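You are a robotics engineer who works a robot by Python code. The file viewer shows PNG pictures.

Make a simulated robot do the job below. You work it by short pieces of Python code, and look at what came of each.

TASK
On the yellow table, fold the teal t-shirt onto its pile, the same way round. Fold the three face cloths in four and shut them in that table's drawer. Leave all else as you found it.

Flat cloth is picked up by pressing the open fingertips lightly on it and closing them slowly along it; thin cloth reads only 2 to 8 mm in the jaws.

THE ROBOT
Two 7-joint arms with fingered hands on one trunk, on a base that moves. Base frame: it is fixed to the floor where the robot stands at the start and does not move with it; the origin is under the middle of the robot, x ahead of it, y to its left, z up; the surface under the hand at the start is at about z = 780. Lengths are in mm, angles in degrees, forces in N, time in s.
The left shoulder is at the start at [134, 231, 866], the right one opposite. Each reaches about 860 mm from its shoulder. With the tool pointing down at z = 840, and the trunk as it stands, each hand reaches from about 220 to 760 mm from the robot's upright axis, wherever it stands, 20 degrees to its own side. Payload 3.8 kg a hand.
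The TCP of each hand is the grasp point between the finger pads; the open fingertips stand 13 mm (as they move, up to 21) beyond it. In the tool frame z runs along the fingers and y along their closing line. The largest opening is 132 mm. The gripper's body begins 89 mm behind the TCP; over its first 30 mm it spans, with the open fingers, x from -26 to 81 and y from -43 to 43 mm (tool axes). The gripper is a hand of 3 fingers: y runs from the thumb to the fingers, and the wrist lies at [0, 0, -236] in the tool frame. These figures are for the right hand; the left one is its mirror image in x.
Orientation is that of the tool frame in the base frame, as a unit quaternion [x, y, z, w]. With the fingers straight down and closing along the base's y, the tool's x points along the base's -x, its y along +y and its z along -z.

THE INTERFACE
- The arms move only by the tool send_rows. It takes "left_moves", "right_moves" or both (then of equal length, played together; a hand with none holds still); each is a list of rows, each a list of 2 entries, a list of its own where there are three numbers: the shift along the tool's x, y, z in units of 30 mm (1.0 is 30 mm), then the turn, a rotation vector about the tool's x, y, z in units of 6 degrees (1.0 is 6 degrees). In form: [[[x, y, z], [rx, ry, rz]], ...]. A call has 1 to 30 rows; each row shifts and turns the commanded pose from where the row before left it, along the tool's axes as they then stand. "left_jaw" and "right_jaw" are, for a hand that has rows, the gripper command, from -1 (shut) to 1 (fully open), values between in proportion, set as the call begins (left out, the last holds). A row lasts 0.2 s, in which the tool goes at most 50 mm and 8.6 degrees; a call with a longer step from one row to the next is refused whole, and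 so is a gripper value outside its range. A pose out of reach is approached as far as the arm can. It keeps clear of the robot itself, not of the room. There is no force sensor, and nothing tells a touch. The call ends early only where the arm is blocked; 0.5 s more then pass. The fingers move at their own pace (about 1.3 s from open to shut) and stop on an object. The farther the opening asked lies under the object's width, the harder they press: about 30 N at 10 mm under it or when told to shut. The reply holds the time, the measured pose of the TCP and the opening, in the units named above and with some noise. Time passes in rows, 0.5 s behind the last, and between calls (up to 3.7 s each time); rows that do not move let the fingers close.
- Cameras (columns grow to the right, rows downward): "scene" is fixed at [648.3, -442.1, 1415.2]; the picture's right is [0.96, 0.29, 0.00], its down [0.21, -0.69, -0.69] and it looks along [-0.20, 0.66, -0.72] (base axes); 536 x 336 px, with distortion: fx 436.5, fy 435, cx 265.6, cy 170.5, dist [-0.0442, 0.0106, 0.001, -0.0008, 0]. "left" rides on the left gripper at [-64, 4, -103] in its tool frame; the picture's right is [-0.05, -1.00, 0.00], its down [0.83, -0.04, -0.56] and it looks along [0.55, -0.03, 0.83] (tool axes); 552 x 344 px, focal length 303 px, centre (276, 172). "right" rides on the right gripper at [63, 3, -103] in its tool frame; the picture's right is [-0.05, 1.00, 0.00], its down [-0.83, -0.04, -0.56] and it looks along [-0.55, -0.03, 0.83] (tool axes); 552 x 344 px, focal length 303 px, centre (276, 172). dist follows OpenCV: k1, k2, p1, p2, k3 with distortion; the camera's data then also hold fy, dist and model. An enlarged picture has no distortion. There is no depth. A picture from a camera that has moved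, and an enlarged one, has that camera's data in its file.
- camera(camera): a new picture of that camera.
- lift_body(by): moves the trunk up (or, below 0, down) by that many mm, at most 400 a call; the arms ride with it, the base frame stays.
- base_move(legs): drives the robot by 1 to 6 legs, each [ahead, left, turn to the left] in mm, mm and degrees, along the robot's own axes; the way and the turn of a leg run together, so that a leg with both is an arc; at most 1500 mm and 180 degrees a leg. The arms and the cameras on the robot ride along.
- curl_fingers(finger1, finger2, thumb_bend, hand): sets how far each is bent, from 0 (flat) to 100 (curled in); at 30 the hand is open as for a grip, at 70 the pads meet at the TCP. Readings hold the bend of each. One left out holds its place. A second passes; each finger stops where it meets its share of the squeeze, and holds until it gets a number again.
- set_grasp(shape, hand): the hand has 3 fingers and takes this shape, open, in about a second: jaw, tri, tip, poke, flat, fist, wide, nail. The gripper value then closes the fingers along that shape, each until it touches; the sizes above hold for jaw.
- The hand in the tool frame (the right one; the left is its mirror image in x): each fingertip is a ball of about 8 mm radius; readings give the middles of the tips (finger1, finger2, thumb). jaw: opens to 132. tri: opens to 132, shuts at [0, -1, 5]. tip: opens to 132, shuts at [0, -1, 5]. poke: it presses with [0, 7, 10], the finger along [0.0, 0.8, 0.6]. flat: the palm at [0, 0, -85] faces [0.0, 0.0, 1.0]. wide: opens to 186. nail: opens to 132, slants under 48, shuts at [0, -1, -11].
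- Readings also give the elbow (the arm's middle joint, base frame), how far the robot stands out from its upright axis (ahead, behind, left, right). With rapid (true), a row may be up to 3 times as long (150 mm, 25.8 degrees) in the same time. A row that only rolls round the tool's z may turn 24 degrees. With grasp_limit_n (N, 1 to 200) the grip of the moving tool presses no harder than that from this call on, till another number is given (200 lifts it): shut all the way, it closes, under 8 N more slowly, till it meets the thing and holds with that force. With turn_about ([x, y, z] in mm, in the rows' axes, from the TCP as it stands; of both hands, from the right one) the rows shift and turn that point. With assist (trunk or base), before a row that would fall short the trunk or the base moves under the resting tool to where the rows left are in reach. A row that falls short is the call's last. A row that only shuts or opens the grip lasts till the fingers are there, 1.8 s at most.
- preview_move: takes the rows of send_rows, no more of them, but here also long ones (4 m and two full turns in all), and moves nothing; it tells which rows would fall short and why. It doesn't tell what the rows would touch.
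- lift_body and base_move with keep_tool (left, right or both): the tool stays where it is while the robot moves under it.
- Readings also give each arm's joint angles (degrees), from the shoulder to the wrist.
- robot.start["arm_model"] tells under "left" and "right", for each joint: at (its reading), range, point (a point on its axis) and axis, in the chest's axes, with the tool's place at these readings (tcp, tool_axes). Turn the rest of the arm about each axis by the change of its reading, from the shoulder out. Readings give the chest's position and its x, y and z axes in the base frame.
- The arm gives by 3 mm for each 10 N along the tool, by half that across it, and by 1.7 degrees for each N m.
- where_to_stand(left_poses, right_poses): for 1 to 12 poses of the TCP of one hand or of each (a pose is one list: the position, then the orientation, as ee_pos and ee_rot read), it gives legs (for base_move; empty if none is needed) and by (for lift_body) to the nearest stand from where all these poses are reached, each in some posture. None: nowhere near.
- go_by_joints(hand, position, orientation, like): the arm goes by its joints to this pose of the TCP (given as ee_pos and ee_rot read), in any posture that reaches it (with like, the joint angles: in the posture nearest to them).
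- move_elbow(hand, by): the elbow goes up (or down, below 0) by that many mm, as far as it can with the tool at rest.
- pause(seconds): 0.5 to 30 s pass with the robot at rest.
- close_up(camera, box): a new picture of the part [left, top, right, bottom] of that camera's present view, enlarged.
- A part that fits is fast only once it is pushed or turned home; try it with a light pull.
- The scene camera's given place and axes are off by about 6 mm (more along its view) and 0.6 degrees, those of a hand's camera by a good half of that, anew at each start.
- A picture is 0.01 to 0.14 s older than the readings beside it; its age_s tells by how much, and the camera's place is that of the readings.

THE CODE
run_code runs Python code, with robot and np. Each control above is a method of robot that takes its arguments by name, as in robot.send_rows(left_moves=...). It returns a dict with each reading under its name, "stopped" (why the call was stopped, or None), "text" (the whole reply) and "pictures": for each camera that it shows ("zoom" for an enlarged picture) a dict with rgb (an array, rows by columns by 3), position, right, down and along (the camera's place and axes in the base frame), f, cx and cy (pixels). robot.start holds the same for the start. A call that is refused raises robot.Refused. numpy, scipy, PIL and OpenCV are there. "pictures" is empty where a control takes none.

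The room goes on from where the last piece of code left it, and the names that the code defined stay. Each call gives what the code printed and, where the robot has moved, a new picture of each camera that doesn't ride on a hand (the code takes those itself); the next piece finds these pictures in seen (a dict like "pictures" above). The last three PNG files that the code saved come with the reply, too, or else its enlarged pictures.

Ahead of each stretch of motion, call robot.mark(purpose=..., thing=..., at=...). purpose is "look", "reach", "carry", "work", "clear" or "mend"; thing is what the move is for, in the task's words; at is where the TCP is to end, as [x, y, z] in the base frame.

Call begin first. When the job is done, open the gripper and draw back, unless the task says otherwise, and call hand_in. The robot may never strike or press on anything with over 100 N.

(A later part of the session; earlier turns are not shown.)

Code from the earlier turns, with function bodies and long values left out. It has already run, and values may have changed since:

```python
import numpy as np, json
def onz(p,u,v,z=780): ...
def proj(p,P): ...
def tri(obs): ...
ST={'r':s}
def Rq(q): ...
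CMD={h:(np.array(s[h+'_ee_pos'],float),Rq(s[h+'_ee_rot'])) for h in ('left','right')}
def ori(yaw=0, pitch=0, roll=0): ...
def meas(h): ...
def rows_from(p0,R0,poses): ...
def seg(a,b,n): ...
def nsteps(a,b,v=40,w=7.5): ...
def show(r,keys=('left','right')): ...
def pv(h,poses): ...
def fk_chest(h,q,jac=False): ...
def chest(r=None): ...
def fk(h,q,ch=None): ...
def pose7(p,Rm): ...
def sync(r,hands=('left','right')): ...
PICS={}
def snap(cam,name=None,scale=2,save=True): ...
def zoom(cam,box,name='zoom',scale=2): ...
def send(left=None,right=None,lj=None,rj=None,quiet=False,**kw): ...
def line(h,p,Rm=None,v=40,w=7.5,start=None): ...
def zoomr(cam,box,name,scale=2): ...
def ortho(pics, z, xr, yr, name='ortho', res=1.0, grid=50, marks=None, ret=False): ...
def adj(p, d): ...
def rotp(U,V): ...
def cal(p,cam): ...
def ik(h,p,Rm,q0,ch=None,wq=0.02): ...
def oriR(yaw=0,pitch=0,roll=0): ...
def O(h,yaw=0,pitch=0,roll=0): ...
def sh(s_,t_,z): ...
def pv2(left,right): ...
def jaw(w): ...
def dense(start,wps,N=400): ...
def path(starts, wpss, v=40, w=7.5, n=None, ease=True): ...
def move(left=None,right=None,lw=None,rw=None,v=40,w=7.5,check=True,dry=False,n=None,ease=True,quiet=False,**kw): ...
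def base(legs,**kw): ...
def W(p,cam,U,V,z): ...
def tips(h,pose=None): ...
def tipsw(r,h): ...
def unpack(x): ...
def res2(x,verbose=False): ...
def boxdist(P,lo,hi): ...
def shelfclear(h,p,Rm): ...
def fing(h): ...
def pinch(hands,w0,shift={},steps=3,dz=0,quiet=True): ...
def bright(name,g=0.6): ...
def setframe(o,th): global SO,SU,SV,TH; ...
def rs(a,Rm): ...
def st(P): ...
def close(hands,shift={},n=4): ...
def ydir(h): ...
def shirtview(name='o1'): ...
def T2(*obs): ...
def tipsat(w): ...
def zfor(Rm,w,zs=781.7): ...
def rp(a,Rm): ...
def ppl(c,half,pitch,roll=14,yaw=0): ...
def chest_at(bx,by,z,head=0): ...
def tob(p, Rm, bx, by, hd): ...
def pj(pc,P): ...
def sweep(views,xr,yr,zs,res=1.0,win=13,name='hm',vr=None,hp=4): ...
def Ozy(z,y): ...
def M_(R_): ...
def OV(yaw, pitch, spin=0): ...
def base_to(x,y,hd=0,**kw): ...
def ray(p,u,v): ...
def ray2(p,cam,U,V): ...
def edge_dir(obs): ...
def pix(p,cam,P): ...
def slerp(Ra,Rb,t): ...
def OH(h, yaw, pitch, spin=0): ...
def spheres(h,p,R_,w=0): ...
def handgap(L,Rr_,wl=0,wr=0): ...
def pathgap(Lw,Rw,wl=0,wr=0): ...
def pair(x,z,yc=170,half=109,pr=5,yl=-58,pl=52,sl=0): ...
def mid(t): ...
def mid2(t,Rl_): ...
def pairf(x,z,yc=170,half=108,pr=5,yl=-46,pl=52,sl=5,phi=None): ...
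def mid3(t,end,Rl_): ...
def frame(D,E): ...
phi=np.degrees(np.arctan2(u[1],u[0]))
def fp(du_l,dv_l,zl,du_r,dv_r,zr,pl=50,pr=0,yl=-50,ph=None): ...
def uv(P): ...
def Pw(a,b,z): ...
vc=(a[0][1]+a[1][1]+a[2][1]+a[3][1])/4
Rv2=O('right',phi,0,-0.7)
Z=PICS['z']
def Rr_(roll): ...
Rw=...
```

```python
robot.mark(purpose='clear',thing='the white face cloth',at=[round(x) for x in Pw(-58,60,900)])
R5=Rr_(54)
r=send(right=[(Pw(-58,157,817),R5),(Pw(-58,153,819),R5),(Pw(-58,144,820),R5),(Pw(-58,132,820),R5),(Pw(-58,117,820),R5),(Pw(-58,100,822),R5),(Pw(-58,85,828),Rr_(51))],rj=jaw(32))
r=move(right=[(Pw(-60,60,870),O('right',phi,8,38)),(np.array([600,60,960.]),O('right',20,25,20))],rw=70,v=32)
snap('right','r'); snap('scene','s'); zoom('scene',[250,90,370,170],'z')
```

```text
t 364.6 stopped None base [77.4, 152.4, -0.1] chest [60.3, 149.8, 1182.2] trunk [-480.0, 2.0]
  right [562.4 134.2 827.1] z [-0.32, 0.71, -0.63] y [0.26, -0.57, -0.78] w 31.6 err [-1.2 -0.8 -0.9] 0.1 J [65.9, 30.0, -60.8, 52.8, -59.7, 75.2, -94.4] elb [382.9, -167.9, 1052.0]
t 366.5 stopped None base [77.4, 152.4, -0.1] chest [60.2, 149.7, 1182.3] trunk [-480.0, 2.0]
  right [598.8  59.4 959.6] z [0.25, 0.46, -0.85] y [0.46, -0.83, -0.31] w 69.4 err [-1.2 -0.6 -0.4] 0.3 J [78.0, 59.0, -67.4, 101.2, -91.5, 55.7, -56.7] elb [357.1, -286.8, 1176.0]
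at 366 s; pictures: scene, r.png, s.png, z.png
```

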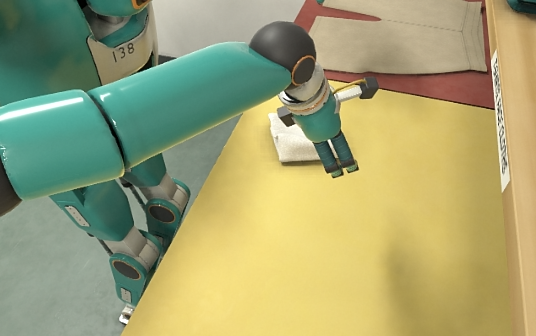

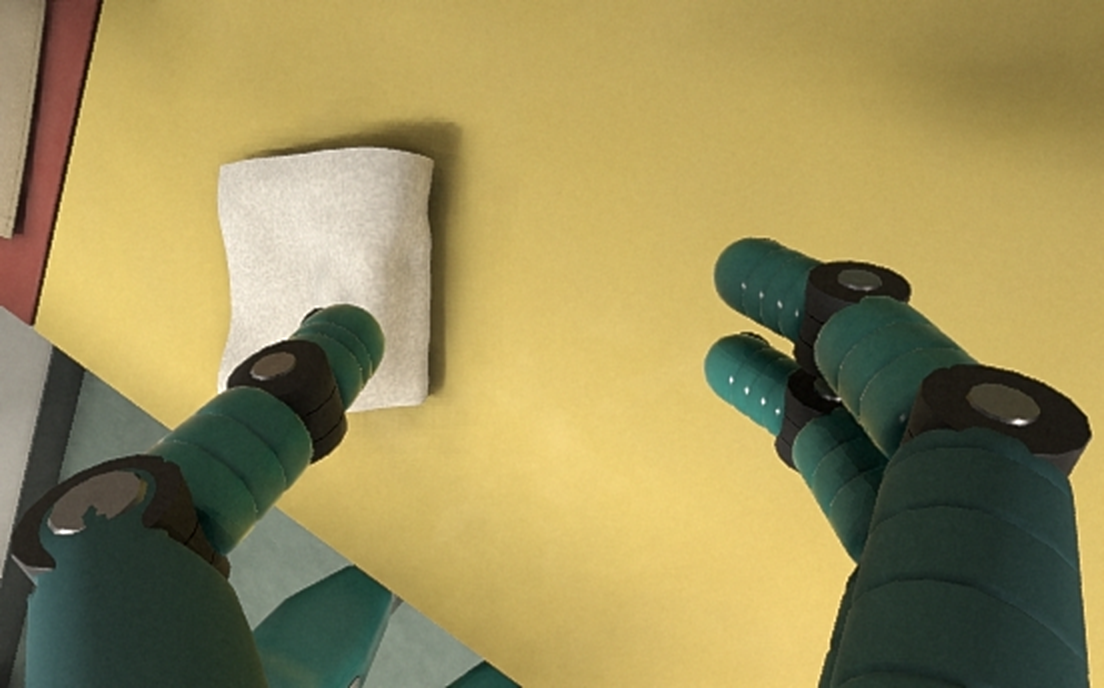

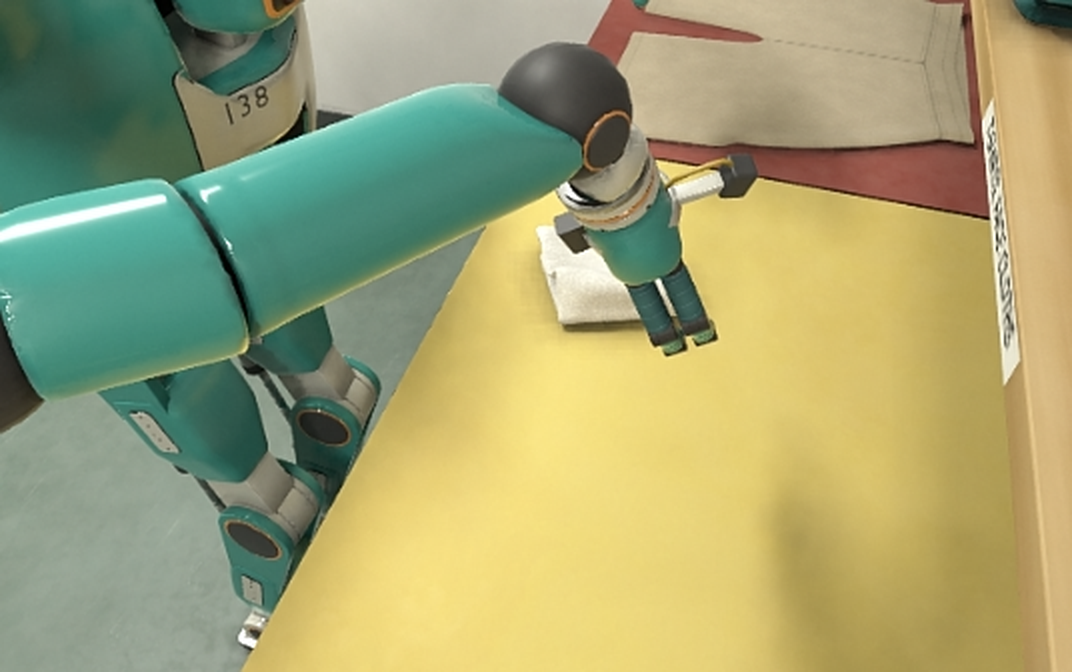

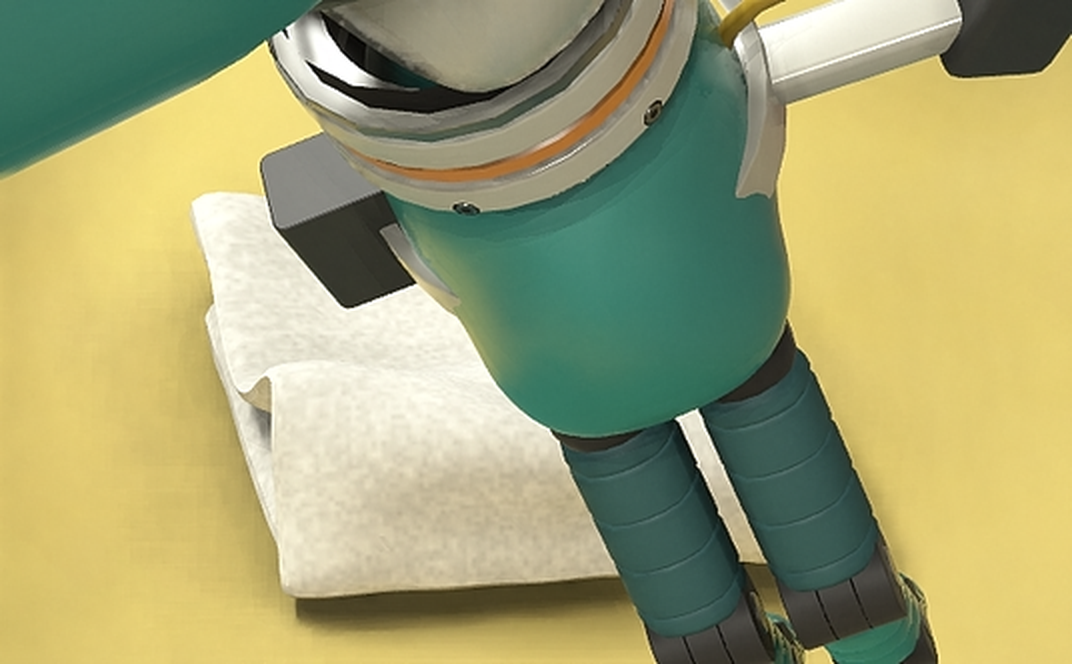

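```python
robot.mark(purpose='reach',thing='the pink face cloth',at=[870,-130,1170])
Lw=[(np.array([590,390,1170.]),OH('left',-22,52,68)),(np.array([680,235,1350.]),OH('left',-5,56,90))]
Rw=[(np.array([630,45,1150.]),O('right',12,42,8)),(np.array([680,45,1350.]),OH('right',5,56,90))]
print(pathgap(Lw,Rw,80,80))
r=move(left=Lw,right=Rw,lw=110,rw=110,v=42,w=8)
zoom('scene',[250,90,370,170],'z')
r=base_to(180,-130,0)
snap('left','l'); snap('right','r')
```

```text
[(322, 396), (282, 372), (239, 348), (173, 295), (109, 243), (46, 190)]
t 369.5 stopped None base [77.4, 152.4, -0.1] chest [60.0, 149.8, 1182.4] trunk [-480.0, 2.0]
  left [ 679.   233.8 1350.2] z [0.82, -0.07, -0.56] y [0.09, 1.0, -0.0] w 109.6 err [-1.  -1.2  0.2] 0.3 J [107.1, 44.1, -43.4, 86.4, -124.5, 95.0, -39.1] elb [395.0, 475.0, 1306.0]
  right [ 678.2   45.1 1349.8] z [0.82, 0.07, -0.56] y [0.09, -1.0, 0.0] w 109.6 err [-1.8  0.1 -0.2] 0.3 J [116.7, 54.5, -62.1, 88.7, -111.4, 83.1, -34.2] elb [360.1, -212.1, 1353.0]
t 372.9 stopped None base [179.3, -130.7, -0.0] chest [162.5, -129.7, 1182.4] trunk [-480.0, 2.0]
  left [ 781.2  -45.4 1350.7] z [0.83, -0.08, -0.56] y [0.09, 1.0, -0.0] w 109.6 err [0. 0. 0.] 0.0 J [107.0, 44.2, -43.3, 86.7, -124.6, 95.0, -39.1] elb [498.1, 196.9, 1305.8]
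  right [ 781.1 -234.3 1350.2] z [0.83, 0.07, -0.56] y [0.09, -1.0, 0.0] w 109.6 err [0. 0. 0.] 0.0 J [116.6, 54.5, -62.1, 88.6, -111.5, 83.0, -34.3] elb [462.0, -491.0, 1352.9]
stands out [630.0, 280.0, 400.0, 430.0]
at 373 s; pictures: scene, z.png, l.png, r.png
```

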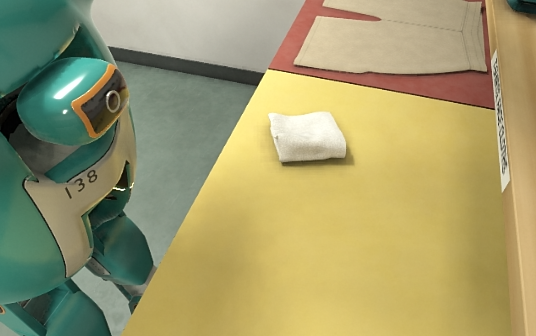

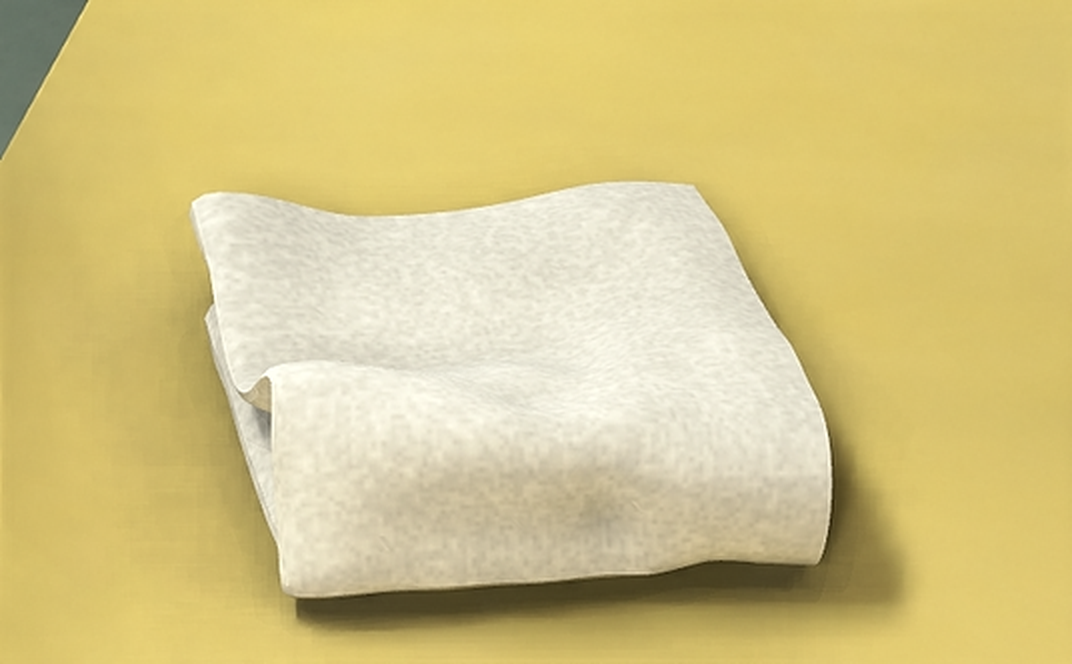

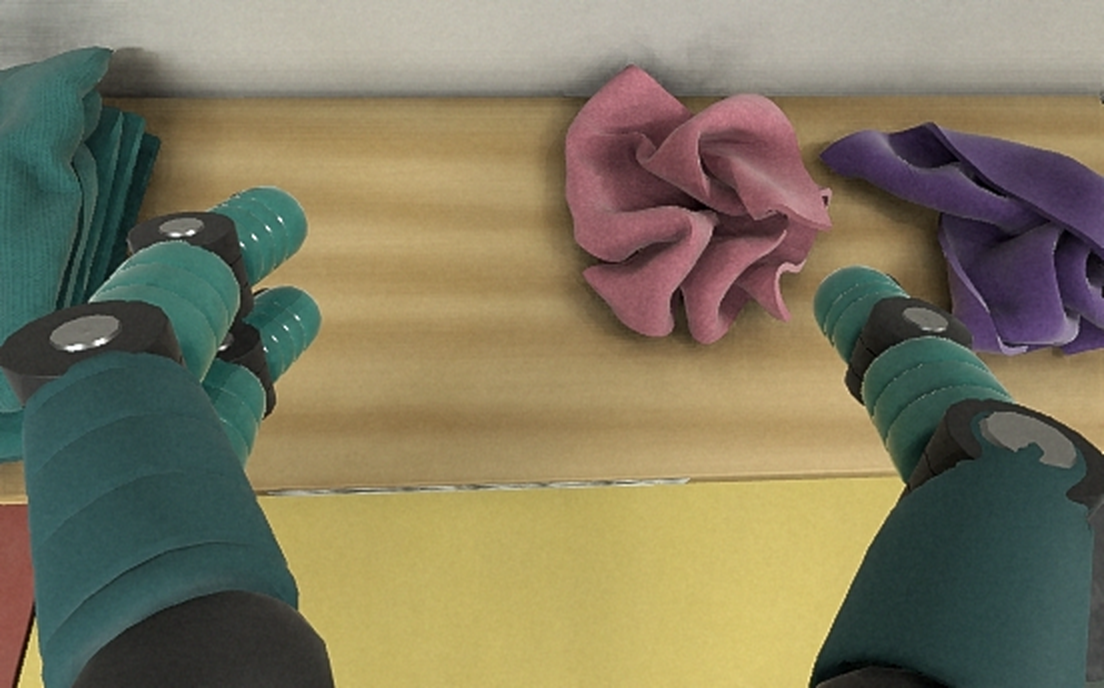

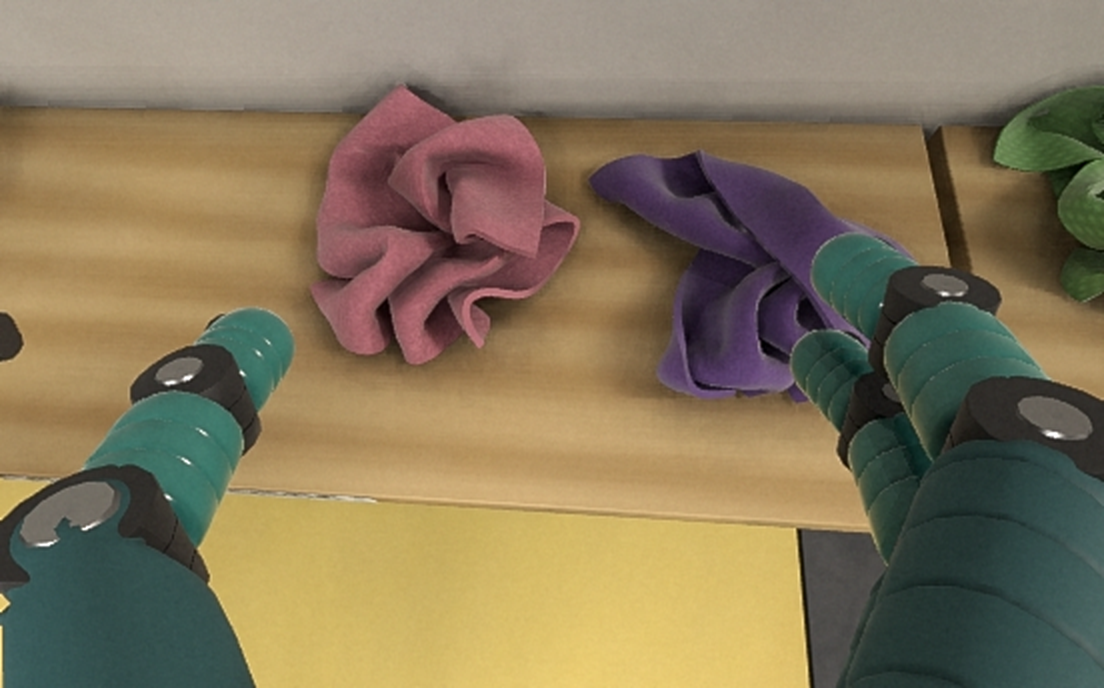

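```python
PICS['pkL']=PICS['l']; PICS['pkR']=PICS['r']
zoom('left',[265,25,435,180],'pL'); zoom('right',[140,35,305,190],'pR')
zoom('right',[285,65,470,210],'uR',); zoom('left',[400,50,552,190],'uL')
bright('uR',1.5); bright('pL',1.2); bright('pR',1.2)
```

```text
at 373 s; pictures: uR.png, pL.png, pR.png
```

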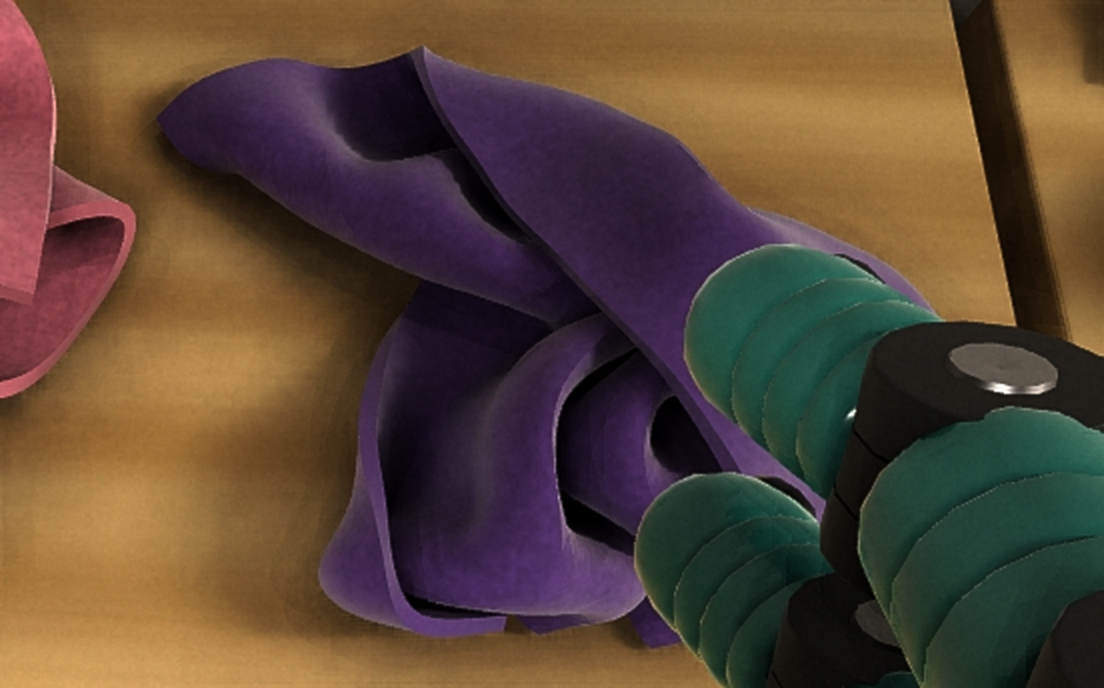

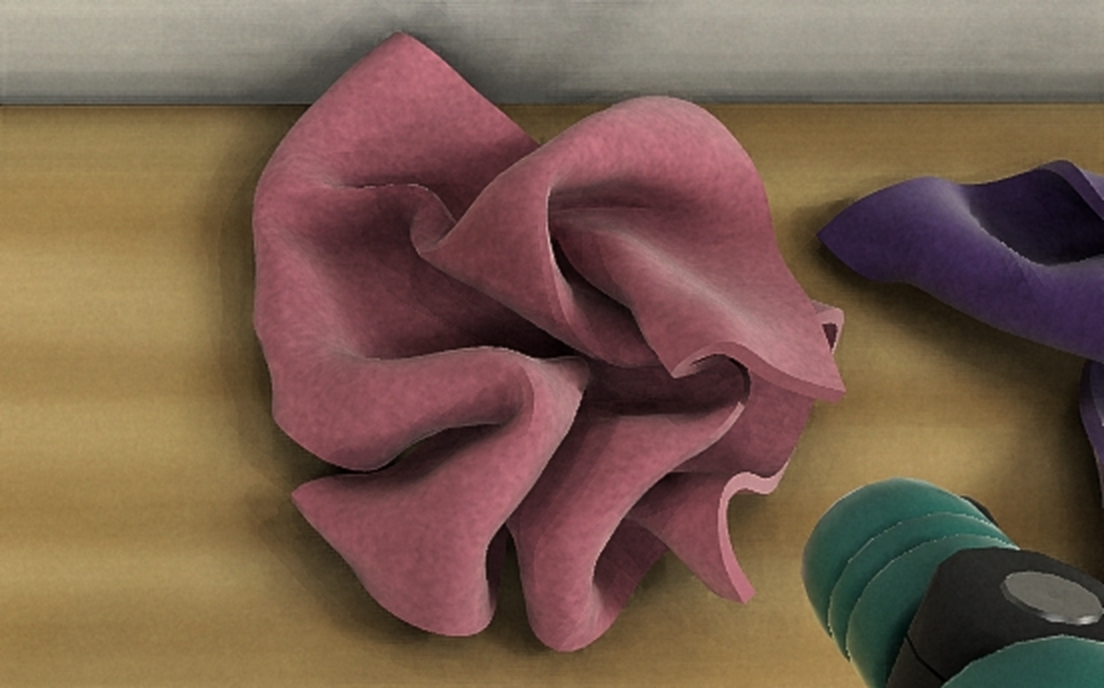

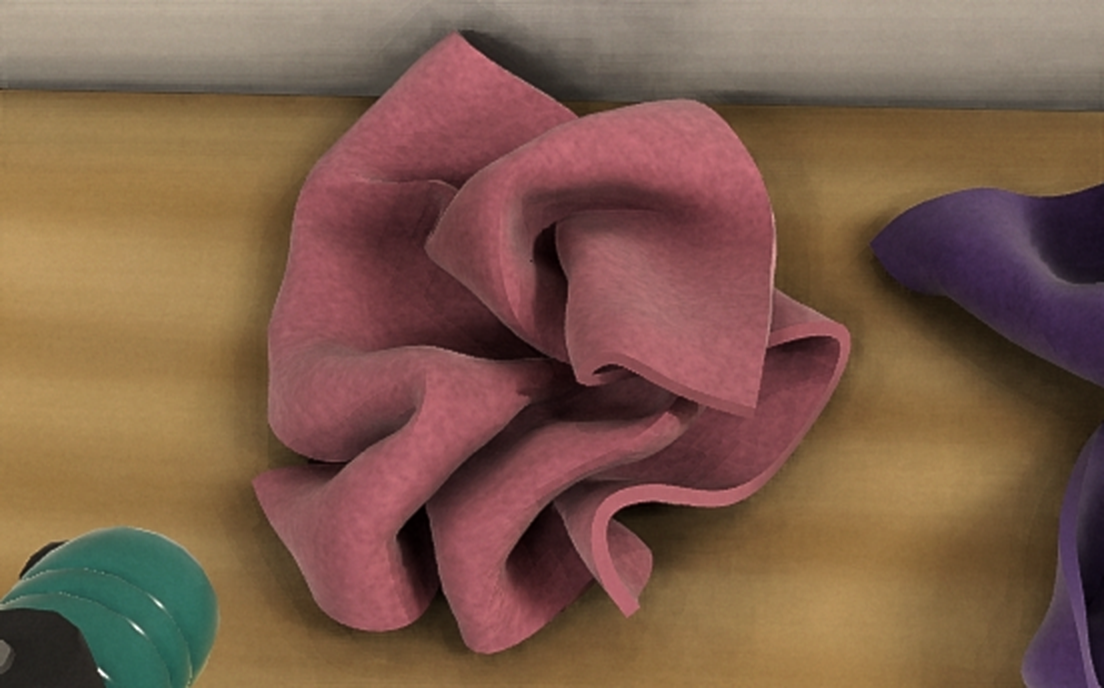

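```python
pL,pR=PICS['pL'],PICS['pR']
for nm,a,b in (('K1',(400,32),(457,32)),('K2',(844,390),(756,405)),('K3',(748,601),(631,615)),('K4',(293,495),(253,481)),('fold a',(675,377),(583,385)),('arch',(728,343),(612,352)),('loop',(842,312),(849,328)),('tip under',(742,404),(678,400)),('k3top',(738,476),(615,490))):
    P,res=T2((pL,'left',*a),(pR,'right',*b)); print(nm,P,np.round(res,1))
print(edge_dir([(pR,'right',756,405,767,320),(pL,'left',844,390,815,310)]))
print(edge_dir([(pR,'right',756,405,680,385),(pL,'left',844,390,780,375)]))
HM=sweep([cal(pR,'right'),cal(pL,'left')],(870,1060),(-250,-40),np.arange(1120,1215,1.5),win=11)
```

```text
K1 [1042.2 -115.  1163.1] [0.8 0.8]
K2 [ 907.6 -215.2 1175.2] [0.6 0.6]
K3 [ 856.  -186.3 1159.1] [0.8 0.8]
K4 [ 897.9  -74.6 1143.5] [1. 1.]
fold a [ 911.4 -170.9 1176.6] [0.9 0.9]
arch [ 913.1 -180.1 1189.2] [0.7 0.7]
loop [ 950.4 -237.3 1148. ] [0.9 0.9]
tip under [ 912.9 -193.8 1164.4] [1.2 1.2]
k3top [ 882.4 -182.1 1175.9] [1.1 1.1]
(array([ 1. , -0. , -0.2]), 42)
(array([0.1, 1. , 0.2]), 9)
at 373 s; pictures: hm.png
```

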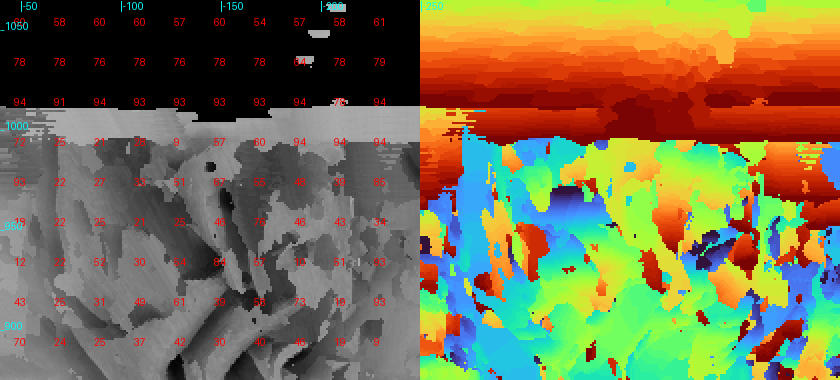

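```python
print(T2((pL,'left',775,487),(pR,'right',738,497)),T2((pL,'left',808,410),(pR,'right',810,410)))
Rg=OH('right',42,66,0); G=np.array([923,-201,1180.]); hd=np.array([np.cos(np.radians(42)),np.sin(np.radians(42)),0])
pre=G-62*hd+[0,0,14]
move(right=[((CMD['right'][0]+pre)/2+[0,-10,10],slerp(CMD['right'][1],Rg,.5)),(pre,Rg),(G,Rg)],dry=True)
print(pathgap([CMD['left']]*2,[((CMD['right'][0]+pre)/2+[0,-10,10],slerp(CMD['right'][1],Rg,.5)),(pre,Rg)],110,60))
wr=G-236*M_(Rg)[:,2]; print('wrist',wr,np.linalg.norm(wr-[648,-442,1415]))
q=ik('right',G,Rg,ST['r']['right_joint angles']); print(q)
```

```text
(array([ 897.9, -209.1, 1142.3]), [0.19355102550059, 0.19355102550053788]) (array([ 927.2, -227.2, 1137.2]), [1.355191326931105, 1.3551913269308278])
PREVIEW 18 rows: every row is in reach
[(61, 196), (88, 206), (88, 220), (99, 232), (124, 249), (159, 269)]
wrist [ 762.8 -345.3 1276. ] 204.58869344591656
(array([  97.6,   50.7,  -75.7,   70.7,  -89.9,   26. , -171.5]), np.float64(22.785821649191334))
at 373 s; pictures: scene
```

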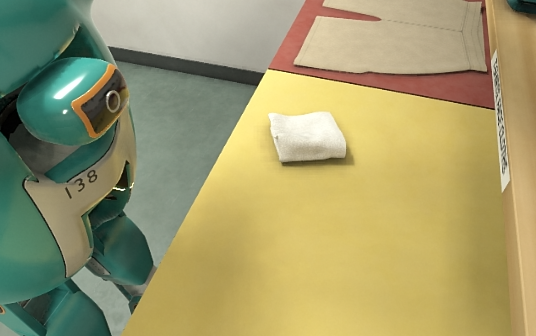

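```python
Rg=OH('right',38,66,0); G=np.array([923,-201,1179.]); hd=np.array([np.cos(np.radians(40)),np.sin(np.radians(40)),0])
pre=G-58*hd+[0,0,8]
robot.mark(purpose='reach',thing='the pink face cloth',at=[923,-201,1179])
r=move(right=[(np.array([830,-232,1240.]),OH('right',15,64,42)),(pre,Rg)],rw=34,v=35,w=8)
snap('right','r'); snap('left','l')
```

```text
t 376.4 stopped None base [179.3, -130.8, -0.0] chest [161.7, -129.3, 1182.6] trunk [-480.0, 2.0]
  right [ 878.5 -238.1 1186.7] z [0.72, 0.56, -0.41] y [0.32, 0.25, 0.91] w 33.5 err [-0.1  0.2 -0.3] 0.3 J [97.8, 60.6, -77.2, 80.9, -85.6, 26.5, -171.9] elb [465.9, -545.1, 1265.1]
at 376 s; pictures: scene, r.png, l.png
```

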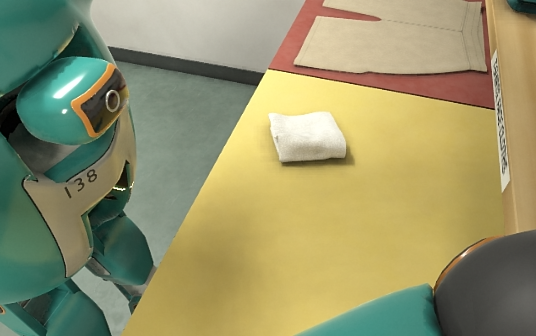

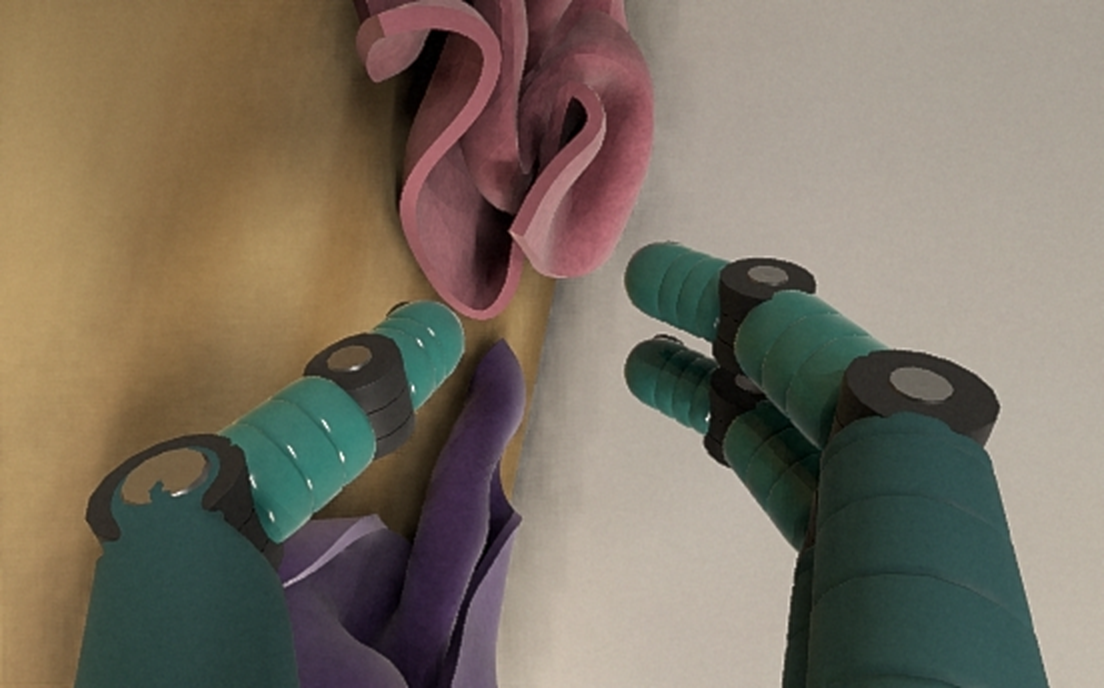

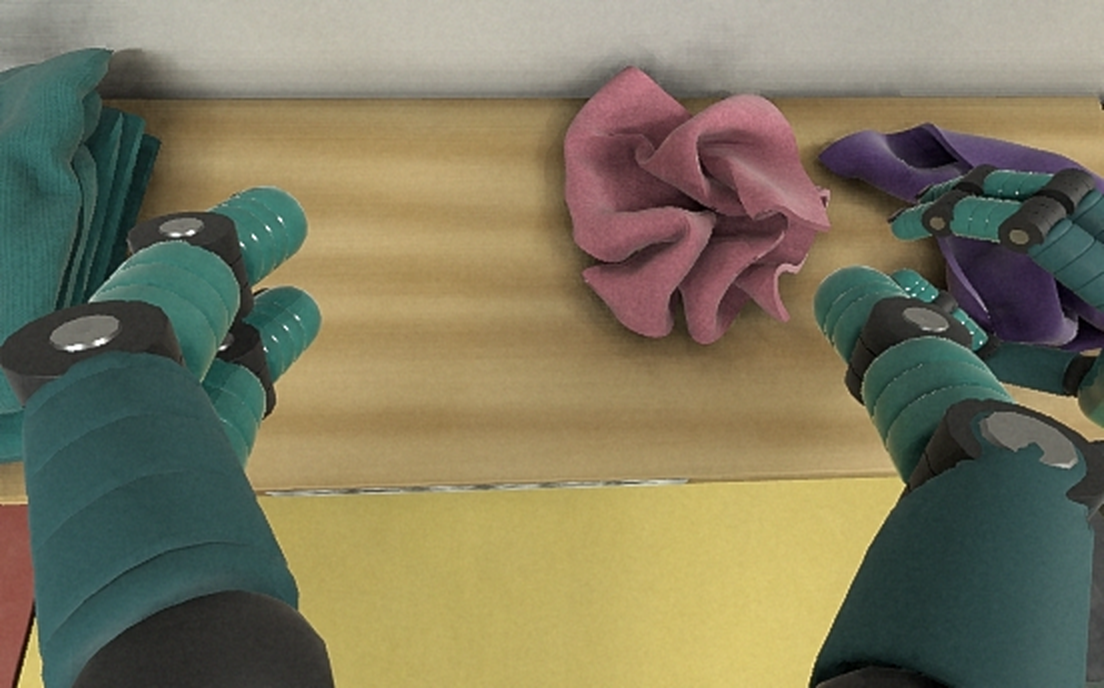

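```python
print(pix(PICS['r'],'right',[907.6,-215.2,1175.2]),pix(PICS['r'],'right',[912.9,-193.8,1164.4]))
G=np.array([923,-202,1184.]); Rg=OH('right',36,66,0)
r=move(right=[(G,Rg)],v=16)
snap('right','r0')
r=send(right=[(G,Rg)],rj=-1); print(fing('right'))
snap('right','r')
```

```text
[569. 252.] [555. 178.]
PREVIEW 5 rows: right hand would fall short: row 4 (row 4: joint 7 at its end (1 is at the shoulder); short by 6.0 mm and 0.0 degrees; another posture of the arm reaches the last pose; with assist the robot looks for a place from which the rows are in reach)
Traceback (most recent call last):
  File "code172", line 3, in <module>
    r=move(right=[(G,Rg)],v=16)
  File "code18", line 33, in move
    raise RuntimeError('not moved')
RuntimeError: not moved
at 376 s; pictures: scene
```

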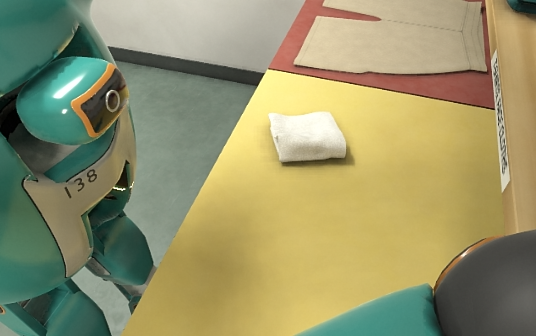

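```python
Rc=PICS['r']; PICS['pkR2']=Rc
zoom('right',[165,0,345,170],'z'); 
print(T2((pR,'right',756,405),(Rc,'right',513,232)),T2((pL,'left',844,390),(Rc,'right',513,232)))
print('K3',T2((pR,'right',631,615),(Rc,'right',372,78)),T2((pR,'right',631,615),(Rc,'right',383,20)),T2((pL,'left',748,601),(Rc,'right',383,20)))
print('loop',T2((pR,'right',849,328),(Rc,'right',487,317)))
print('purple tip',T2((pR,'right',871,245),(Rc,'right',502,339)),T2((pR,'right',871,245),(pL,'left',817,236)))
print('shelf back L/R',W(PICS['pkL'],'left',850,96,1120),W(PICS['pkR'],'right',580,116,1120), 'label end',T2((PICS['pkL'],'left',690,480),(PICS['pkR'],'right',375,499)))
```

```text
(array([ 920.7, -211. , 1151.4]), [2.1065023450965183, 2.1065023450965494]) (array([ 909.9, -216.1, 1162.8]), [6.999284476889109, 6.9992844768888025])
K3 (array([ 867.6, -185.1, 1132.9]), [3.9433303269416187, 3.9433303269416546]) (array([ 861.3, -181.8, 1140.9]), [1.7384170882305796, 1.7384170882306325]) (array([ 855.9, -187.4, 1150.5]), [4.809759719227052, 4.809759719227027])
loop (array([ 964.2, -234.9, 1125.9]), [2.059602577980454, 2.0596025779804883])
purple tip (array([1003.5, -240.8, 1114.9]), [1.7878469227994833, 1.7878469227995442]) (array([ 986.5, -242.6, 1137.4]), [0.2231259416469652, 0.22312594164713873])
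shelf back L/R [1055.6 -289.4 1120. ] [1057.4 -234.4 1120. ] label end (array([ 776. , -129. , 1121.5]), [0.7319317832800611, 0.7319317832799125])
at 376 s; pictures: z.png
```

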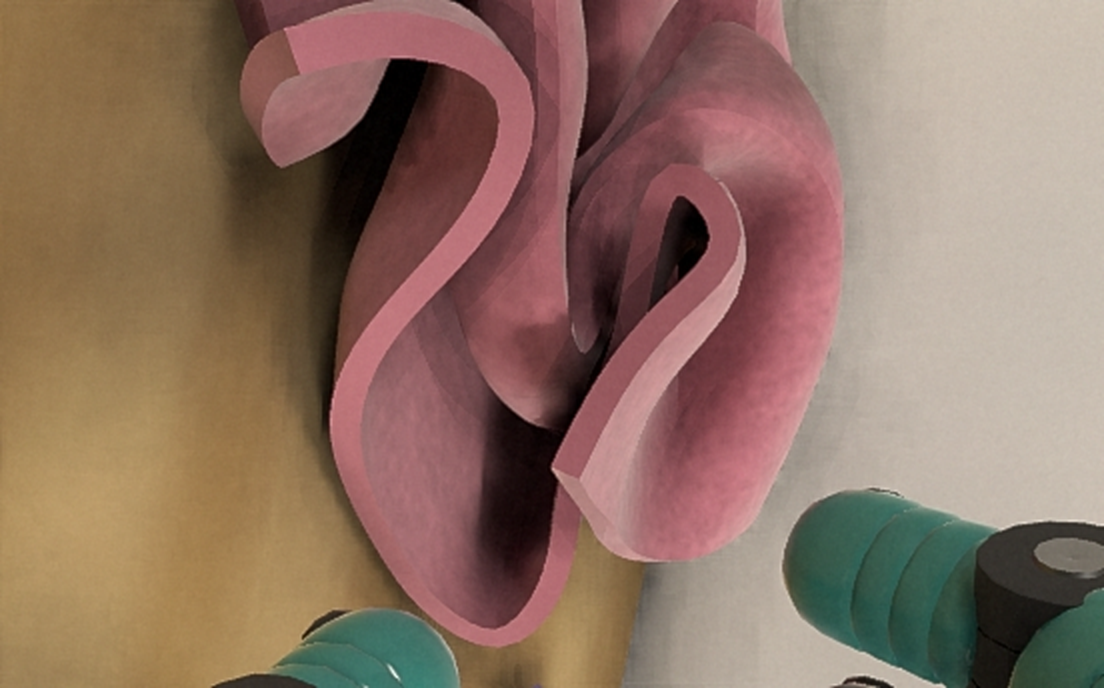

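```python
Lc=PICS['l']
print('K2 unzoomed',T2((PICS['pkL'],'left',831,224),(PICS['pkR'],'right',535,252)))
print(W(pL,'left',844,390,1160),W(PICS['pkL'],'left',831,224,1160),W(pR,'right',756,405,1160),W(PICS['pkR'],'right',535,252,1160))
for z in (1150,1160,1170,1180): print(z,W(pL,'left',844,390,z),W(pR,'right',756,405,z),W(Rc,'right',513,232,z))
print('shelf back in close picture',[np.round(W(Rc,'right',U,V,1120)) for U,V in ((555,290),(530,410))])
print('tips',[pix(Lc,'left',t) for t in tips('right')], 'own',[pix(Rc,'right',t) for t in tips('right')])
print({k:np.round(Rc[k],3) for k in ('position','right','down','along')}); c=cal(Rc,'right'); print({k:np.round(c[k],3) for k in ('position','right','down','along')})
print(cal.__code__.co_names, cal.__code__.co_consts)
```

```text
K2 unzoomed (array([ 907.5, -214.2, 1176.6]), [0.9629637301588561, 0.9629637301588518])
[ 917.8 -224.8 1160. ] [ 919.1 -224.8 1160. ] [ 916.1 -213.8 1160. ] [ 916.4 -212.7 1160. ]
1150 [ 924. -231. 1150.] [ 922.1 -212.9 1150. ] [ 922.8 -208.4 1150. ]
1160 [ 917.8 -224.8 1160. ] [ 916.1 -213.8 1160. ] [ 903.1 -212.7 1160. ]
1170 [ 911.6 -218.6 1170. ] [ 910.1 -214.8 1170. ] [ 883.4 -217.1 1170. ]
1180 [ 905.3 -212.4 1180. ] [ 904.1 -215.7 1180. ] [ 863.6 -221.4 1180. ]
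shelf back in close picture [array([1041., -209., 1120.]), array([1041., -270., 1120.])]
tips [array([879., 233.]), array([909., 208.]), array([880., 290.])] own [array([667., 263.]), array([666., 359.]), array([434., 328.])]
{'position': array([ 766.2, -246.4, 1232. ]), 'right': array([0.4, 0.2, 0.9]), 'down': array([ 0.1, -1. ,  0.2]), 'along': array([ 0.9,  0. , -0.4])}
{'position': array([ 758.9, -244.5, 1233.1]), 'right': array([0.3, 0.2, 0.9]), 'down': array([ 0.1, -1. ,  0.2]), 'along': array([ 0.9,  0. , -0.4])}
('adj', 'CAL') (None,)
at 376 s; pictures: none, as the robot has not moved
```

```python
G=np.array([931,-200,1166.]); Rg=OH('right',36,64,12)
r=move(right=[(np.array([893,-230,1170.]),OH('right',37,65,7)),(G,Rg)],v=16)
snap('right','r'); print(pix(PICS['r'],'right',[916,-213,1159]))
```

```text
t 378.1 stopped None base [179.4, -130.8, -0.0] chest [162.1, -129.4, 1182.6] trunk [-480.0, 2.0]
  right [ 930.6 -200.1 1166.6] z [0.73, 0.53, -0.44] y [0.47, 0.09, 0.88] w 33.5 err [-0.4 -0.1  0.6] 0.3 J [98.5, 47.0, -76.8, 62.9, -82.9, 29.1, -166.5] elb [504.0, -480.0, 1250.0]
[479. 391.]
at 378 s; pictures: scene, r.png
```

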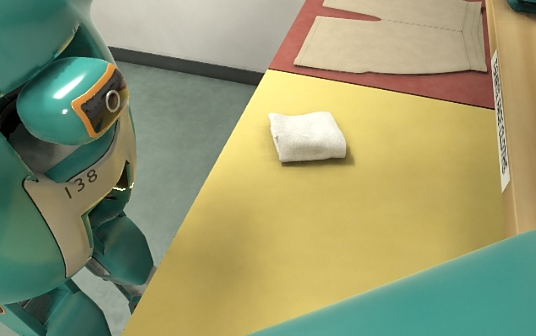

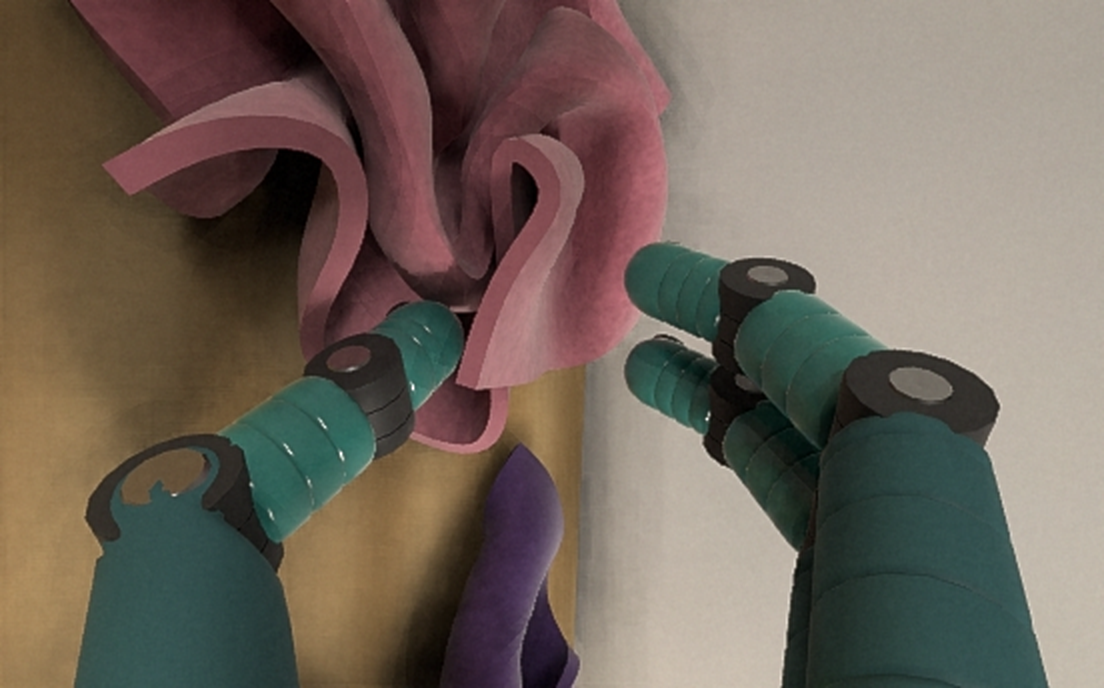

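```python
print(T2((PICS['pkR2'],'right',513,232),(PICS['r'],'right',468,386)))
G2=G+np.array([3,2,-1.])
r=send(right=[(G2,Rg)])
r=send(right=[(G2,Rg)],rj=-1); print(fing('right'))
snap('right','r')
```

```text
(array([ 914.1, -211.2, 1155.9]), [1.5721678571028248, 1.5721678571029127])
t 378.7 stopped None base [179.4, -130.8, -0.0] chest [162.2, -129.2, 1182.8] trunk [-480.0, 2.0]
  right [ 934.3 -197.5 1165.3] z [0.73, 0.53, -0.44] y [0.47, 0.08, 0.88] w 33.5 err [0.3 0.5 0.3] 0.3 J [98.2, 46.0, -76.1, 61.3, -81.9, 29.2, -167.9] elb [506.0, -475.0, 1247.0]
t 380.0 stopped None base [179.4, -130.8, -0.0] chest [162.0, -129.3, 1182.8] trunk [-480.0, 2.0]
  right [ 934.2 -198.  1165.6] z [0.73, 0.53, -0.44] y [0.47, 0.08, 0.88] w 0.0 err [0.2 0.  0.6] 0.3 J [98.2, 46.0, -76.1, 61.4, -82.0, 29.2, -167.8] elb [506.0, -475.0, 1247.0]
([[12.4, 7.7, 6.4], [-11.7, 9.4, 6.2], [-0.4, -10.8, 4.3]], [70.0, 69.0, 70.0])
at 380 s; pictures: scene, r.png
```

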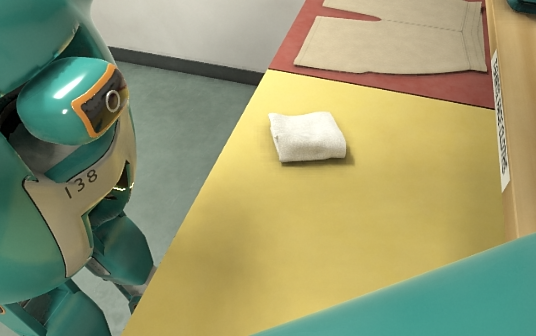

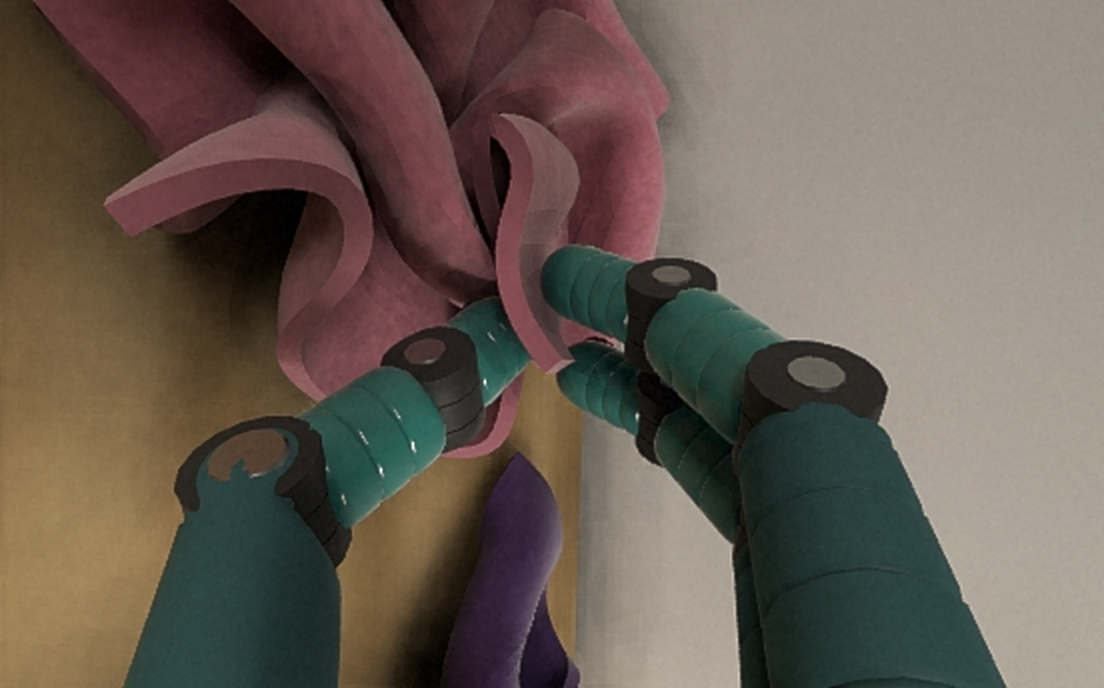

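```python
robot.mark(purpose='carry',thing='the pink face cloth',at=[640,-40,1280])
Lw=[(np.array([775,40,1330.]),OH('left',-12,60,90)),(np.array([740,130,1290.]),OH('left',-25,66,90))]
Rw=[(np.array([905,-180,1250.]),OH('right',28,63,8)),(np.array([790,-130,1340.]),OH('right',10,62,0))]
print(pathgap(Lw,Rw,80,0))
r=move(left=Lw,right=Rw,lw=50,v=28)
print(fing('right'))
r=base_to(78,-50,0)
snap('scene','s'); snap('right','r')
```

```text
[(137, 273), (130, 267), (133, 268), (127, 258), (135, 258), (156, 269)]
t 382.8 stopped None base [179.4, -130.8, -0.0] chest [162.7, -129.6, 1182.2] trunk [-480.0, 2.0]
  left [ 739.6  130.  1290.2] z [0.83, -0.38, -0.41] y [0.42, 0.91, -0.0] w 49.9 err [-0.4  0.   0.2] 0.2 J [66.3, 78.4, -17.5, 108.8, -101.3, 63.3, -66.7] elb [367.1, 387.0, 1212.1]
  right [ 790.  -130.2 1340.6] z [0.87, 0.15, -0.47] y [0.47, 0.09, 0.88] w 0.0 err [ 0.  -0.2  0.6] 0.3 J [133.0, 46.4, -88.7, 86.0, -106.9, 63.2, -111.5] elb [446.0, -427.9, 1412.2]
([[11.5, 5.3, 6.6], [-12.5, 1.5, 4.9], [-0.4, -8.3, 5.9]], [70.0, 72.0, 70.0])
t 384.9 stopped None base [82.7, -45.9, 0.1] chest [63.1, -49.4, 1182.1] trunk [-480.0, 2.0]
  left [ 640.   210.  1289.6] z [0.83, -0.38, -0.41] y [0.42, 0.91, 0.0] w 49.9 err [0. 0. 0.] 0.0 J [66.1, 78.4, -17.4, 108.9, -101.4, 63.1, -66.7] elb [266.9, 467.9, 1211.0]
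  right [ 690.6  -50.1 1339.3] z [0.87, 0.16, -0.47] y [0.46, 0.08, 0.88] w 0.0 err [0. 0. 0.] 0.0 J [132.9, 46.5, -88.7, 86.3, -107.3, 63.1, -110.9] elb [346.1, -348.0, 1412.1]
stands out [630.0, 280.0, 590.0, 370.0]
at 385 s; pictures: scene, s.png, r.png
```

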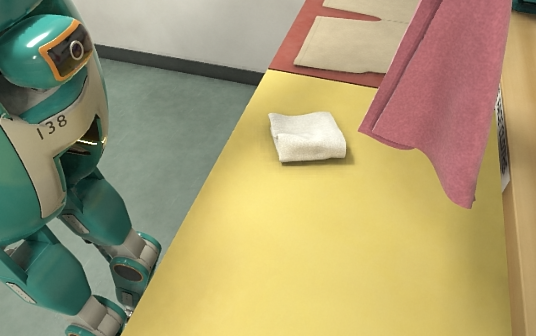

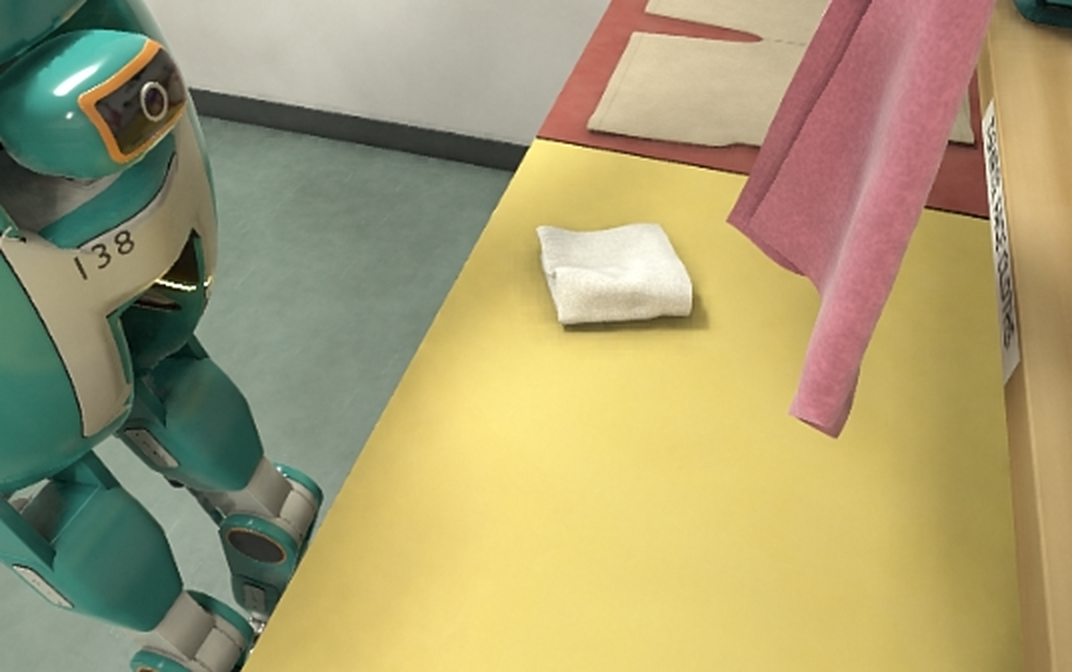

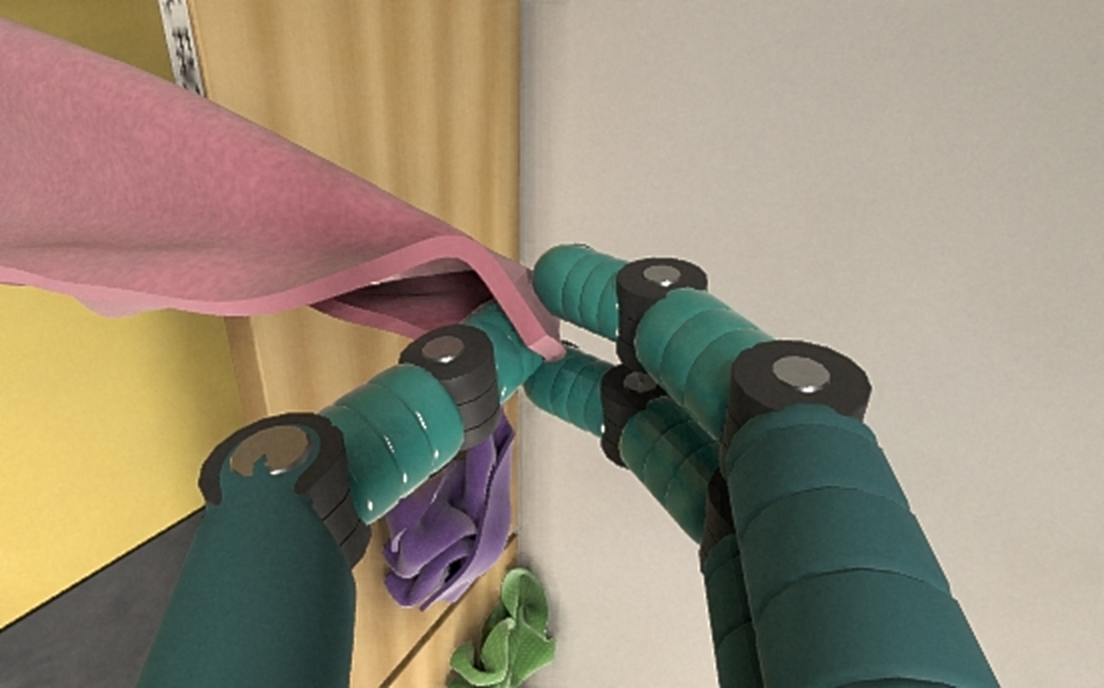

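```python
robot.mark(purpose='reach',thing='the next corner of the pink face cloth',at=[620,-20,1070])
Lw=[(np.array([600,170,1200.]),OH('left',-36,74,90)),(np.array([555,105,1100.]),OH('left',-45,80,90))]
Rw=[(np.array([675,-50,1310.]),OH('right',6,62,0)),(np.array([660,-45,1285.]),OH('right',2,62,0))]
r=move(left=Lw,right=Rw,v=28)
snap('scene','s'); snap('left','l'); snap('right','r')
```

```text
t 388.1 stopped None base [82.5, -45.7, 0.1] chest [62.0, -48.9, 1182.2] trunk [-480.0, 2.0]
  left [ 553.8  105.4 1100.2] z [0.7, -0.69, -0.17] y [0.7, 0.71, 0.0] w 49.9 err [-1.2  0.4  0.2] 0.3 J [24.0, 66.5, -13.1, 131.3, -120.1, 27.8, -75.3] elb [189.0, 476.9, 1059.9]
  right [ 659.3  -44.4 1285.4] z [0.88, 0.03, -0.47] y [0.47, 0.02, 0.88] w 0.0 err [-0.7  0.6  0.4] 0.3 J [133.1, 43.7, -91.9, 96.4, -114.3, 72.0, -92.7] elb [350.0, -333.0, 1411.1]
at 389 s; pictures: scene, s.png, l.png, r.png
```

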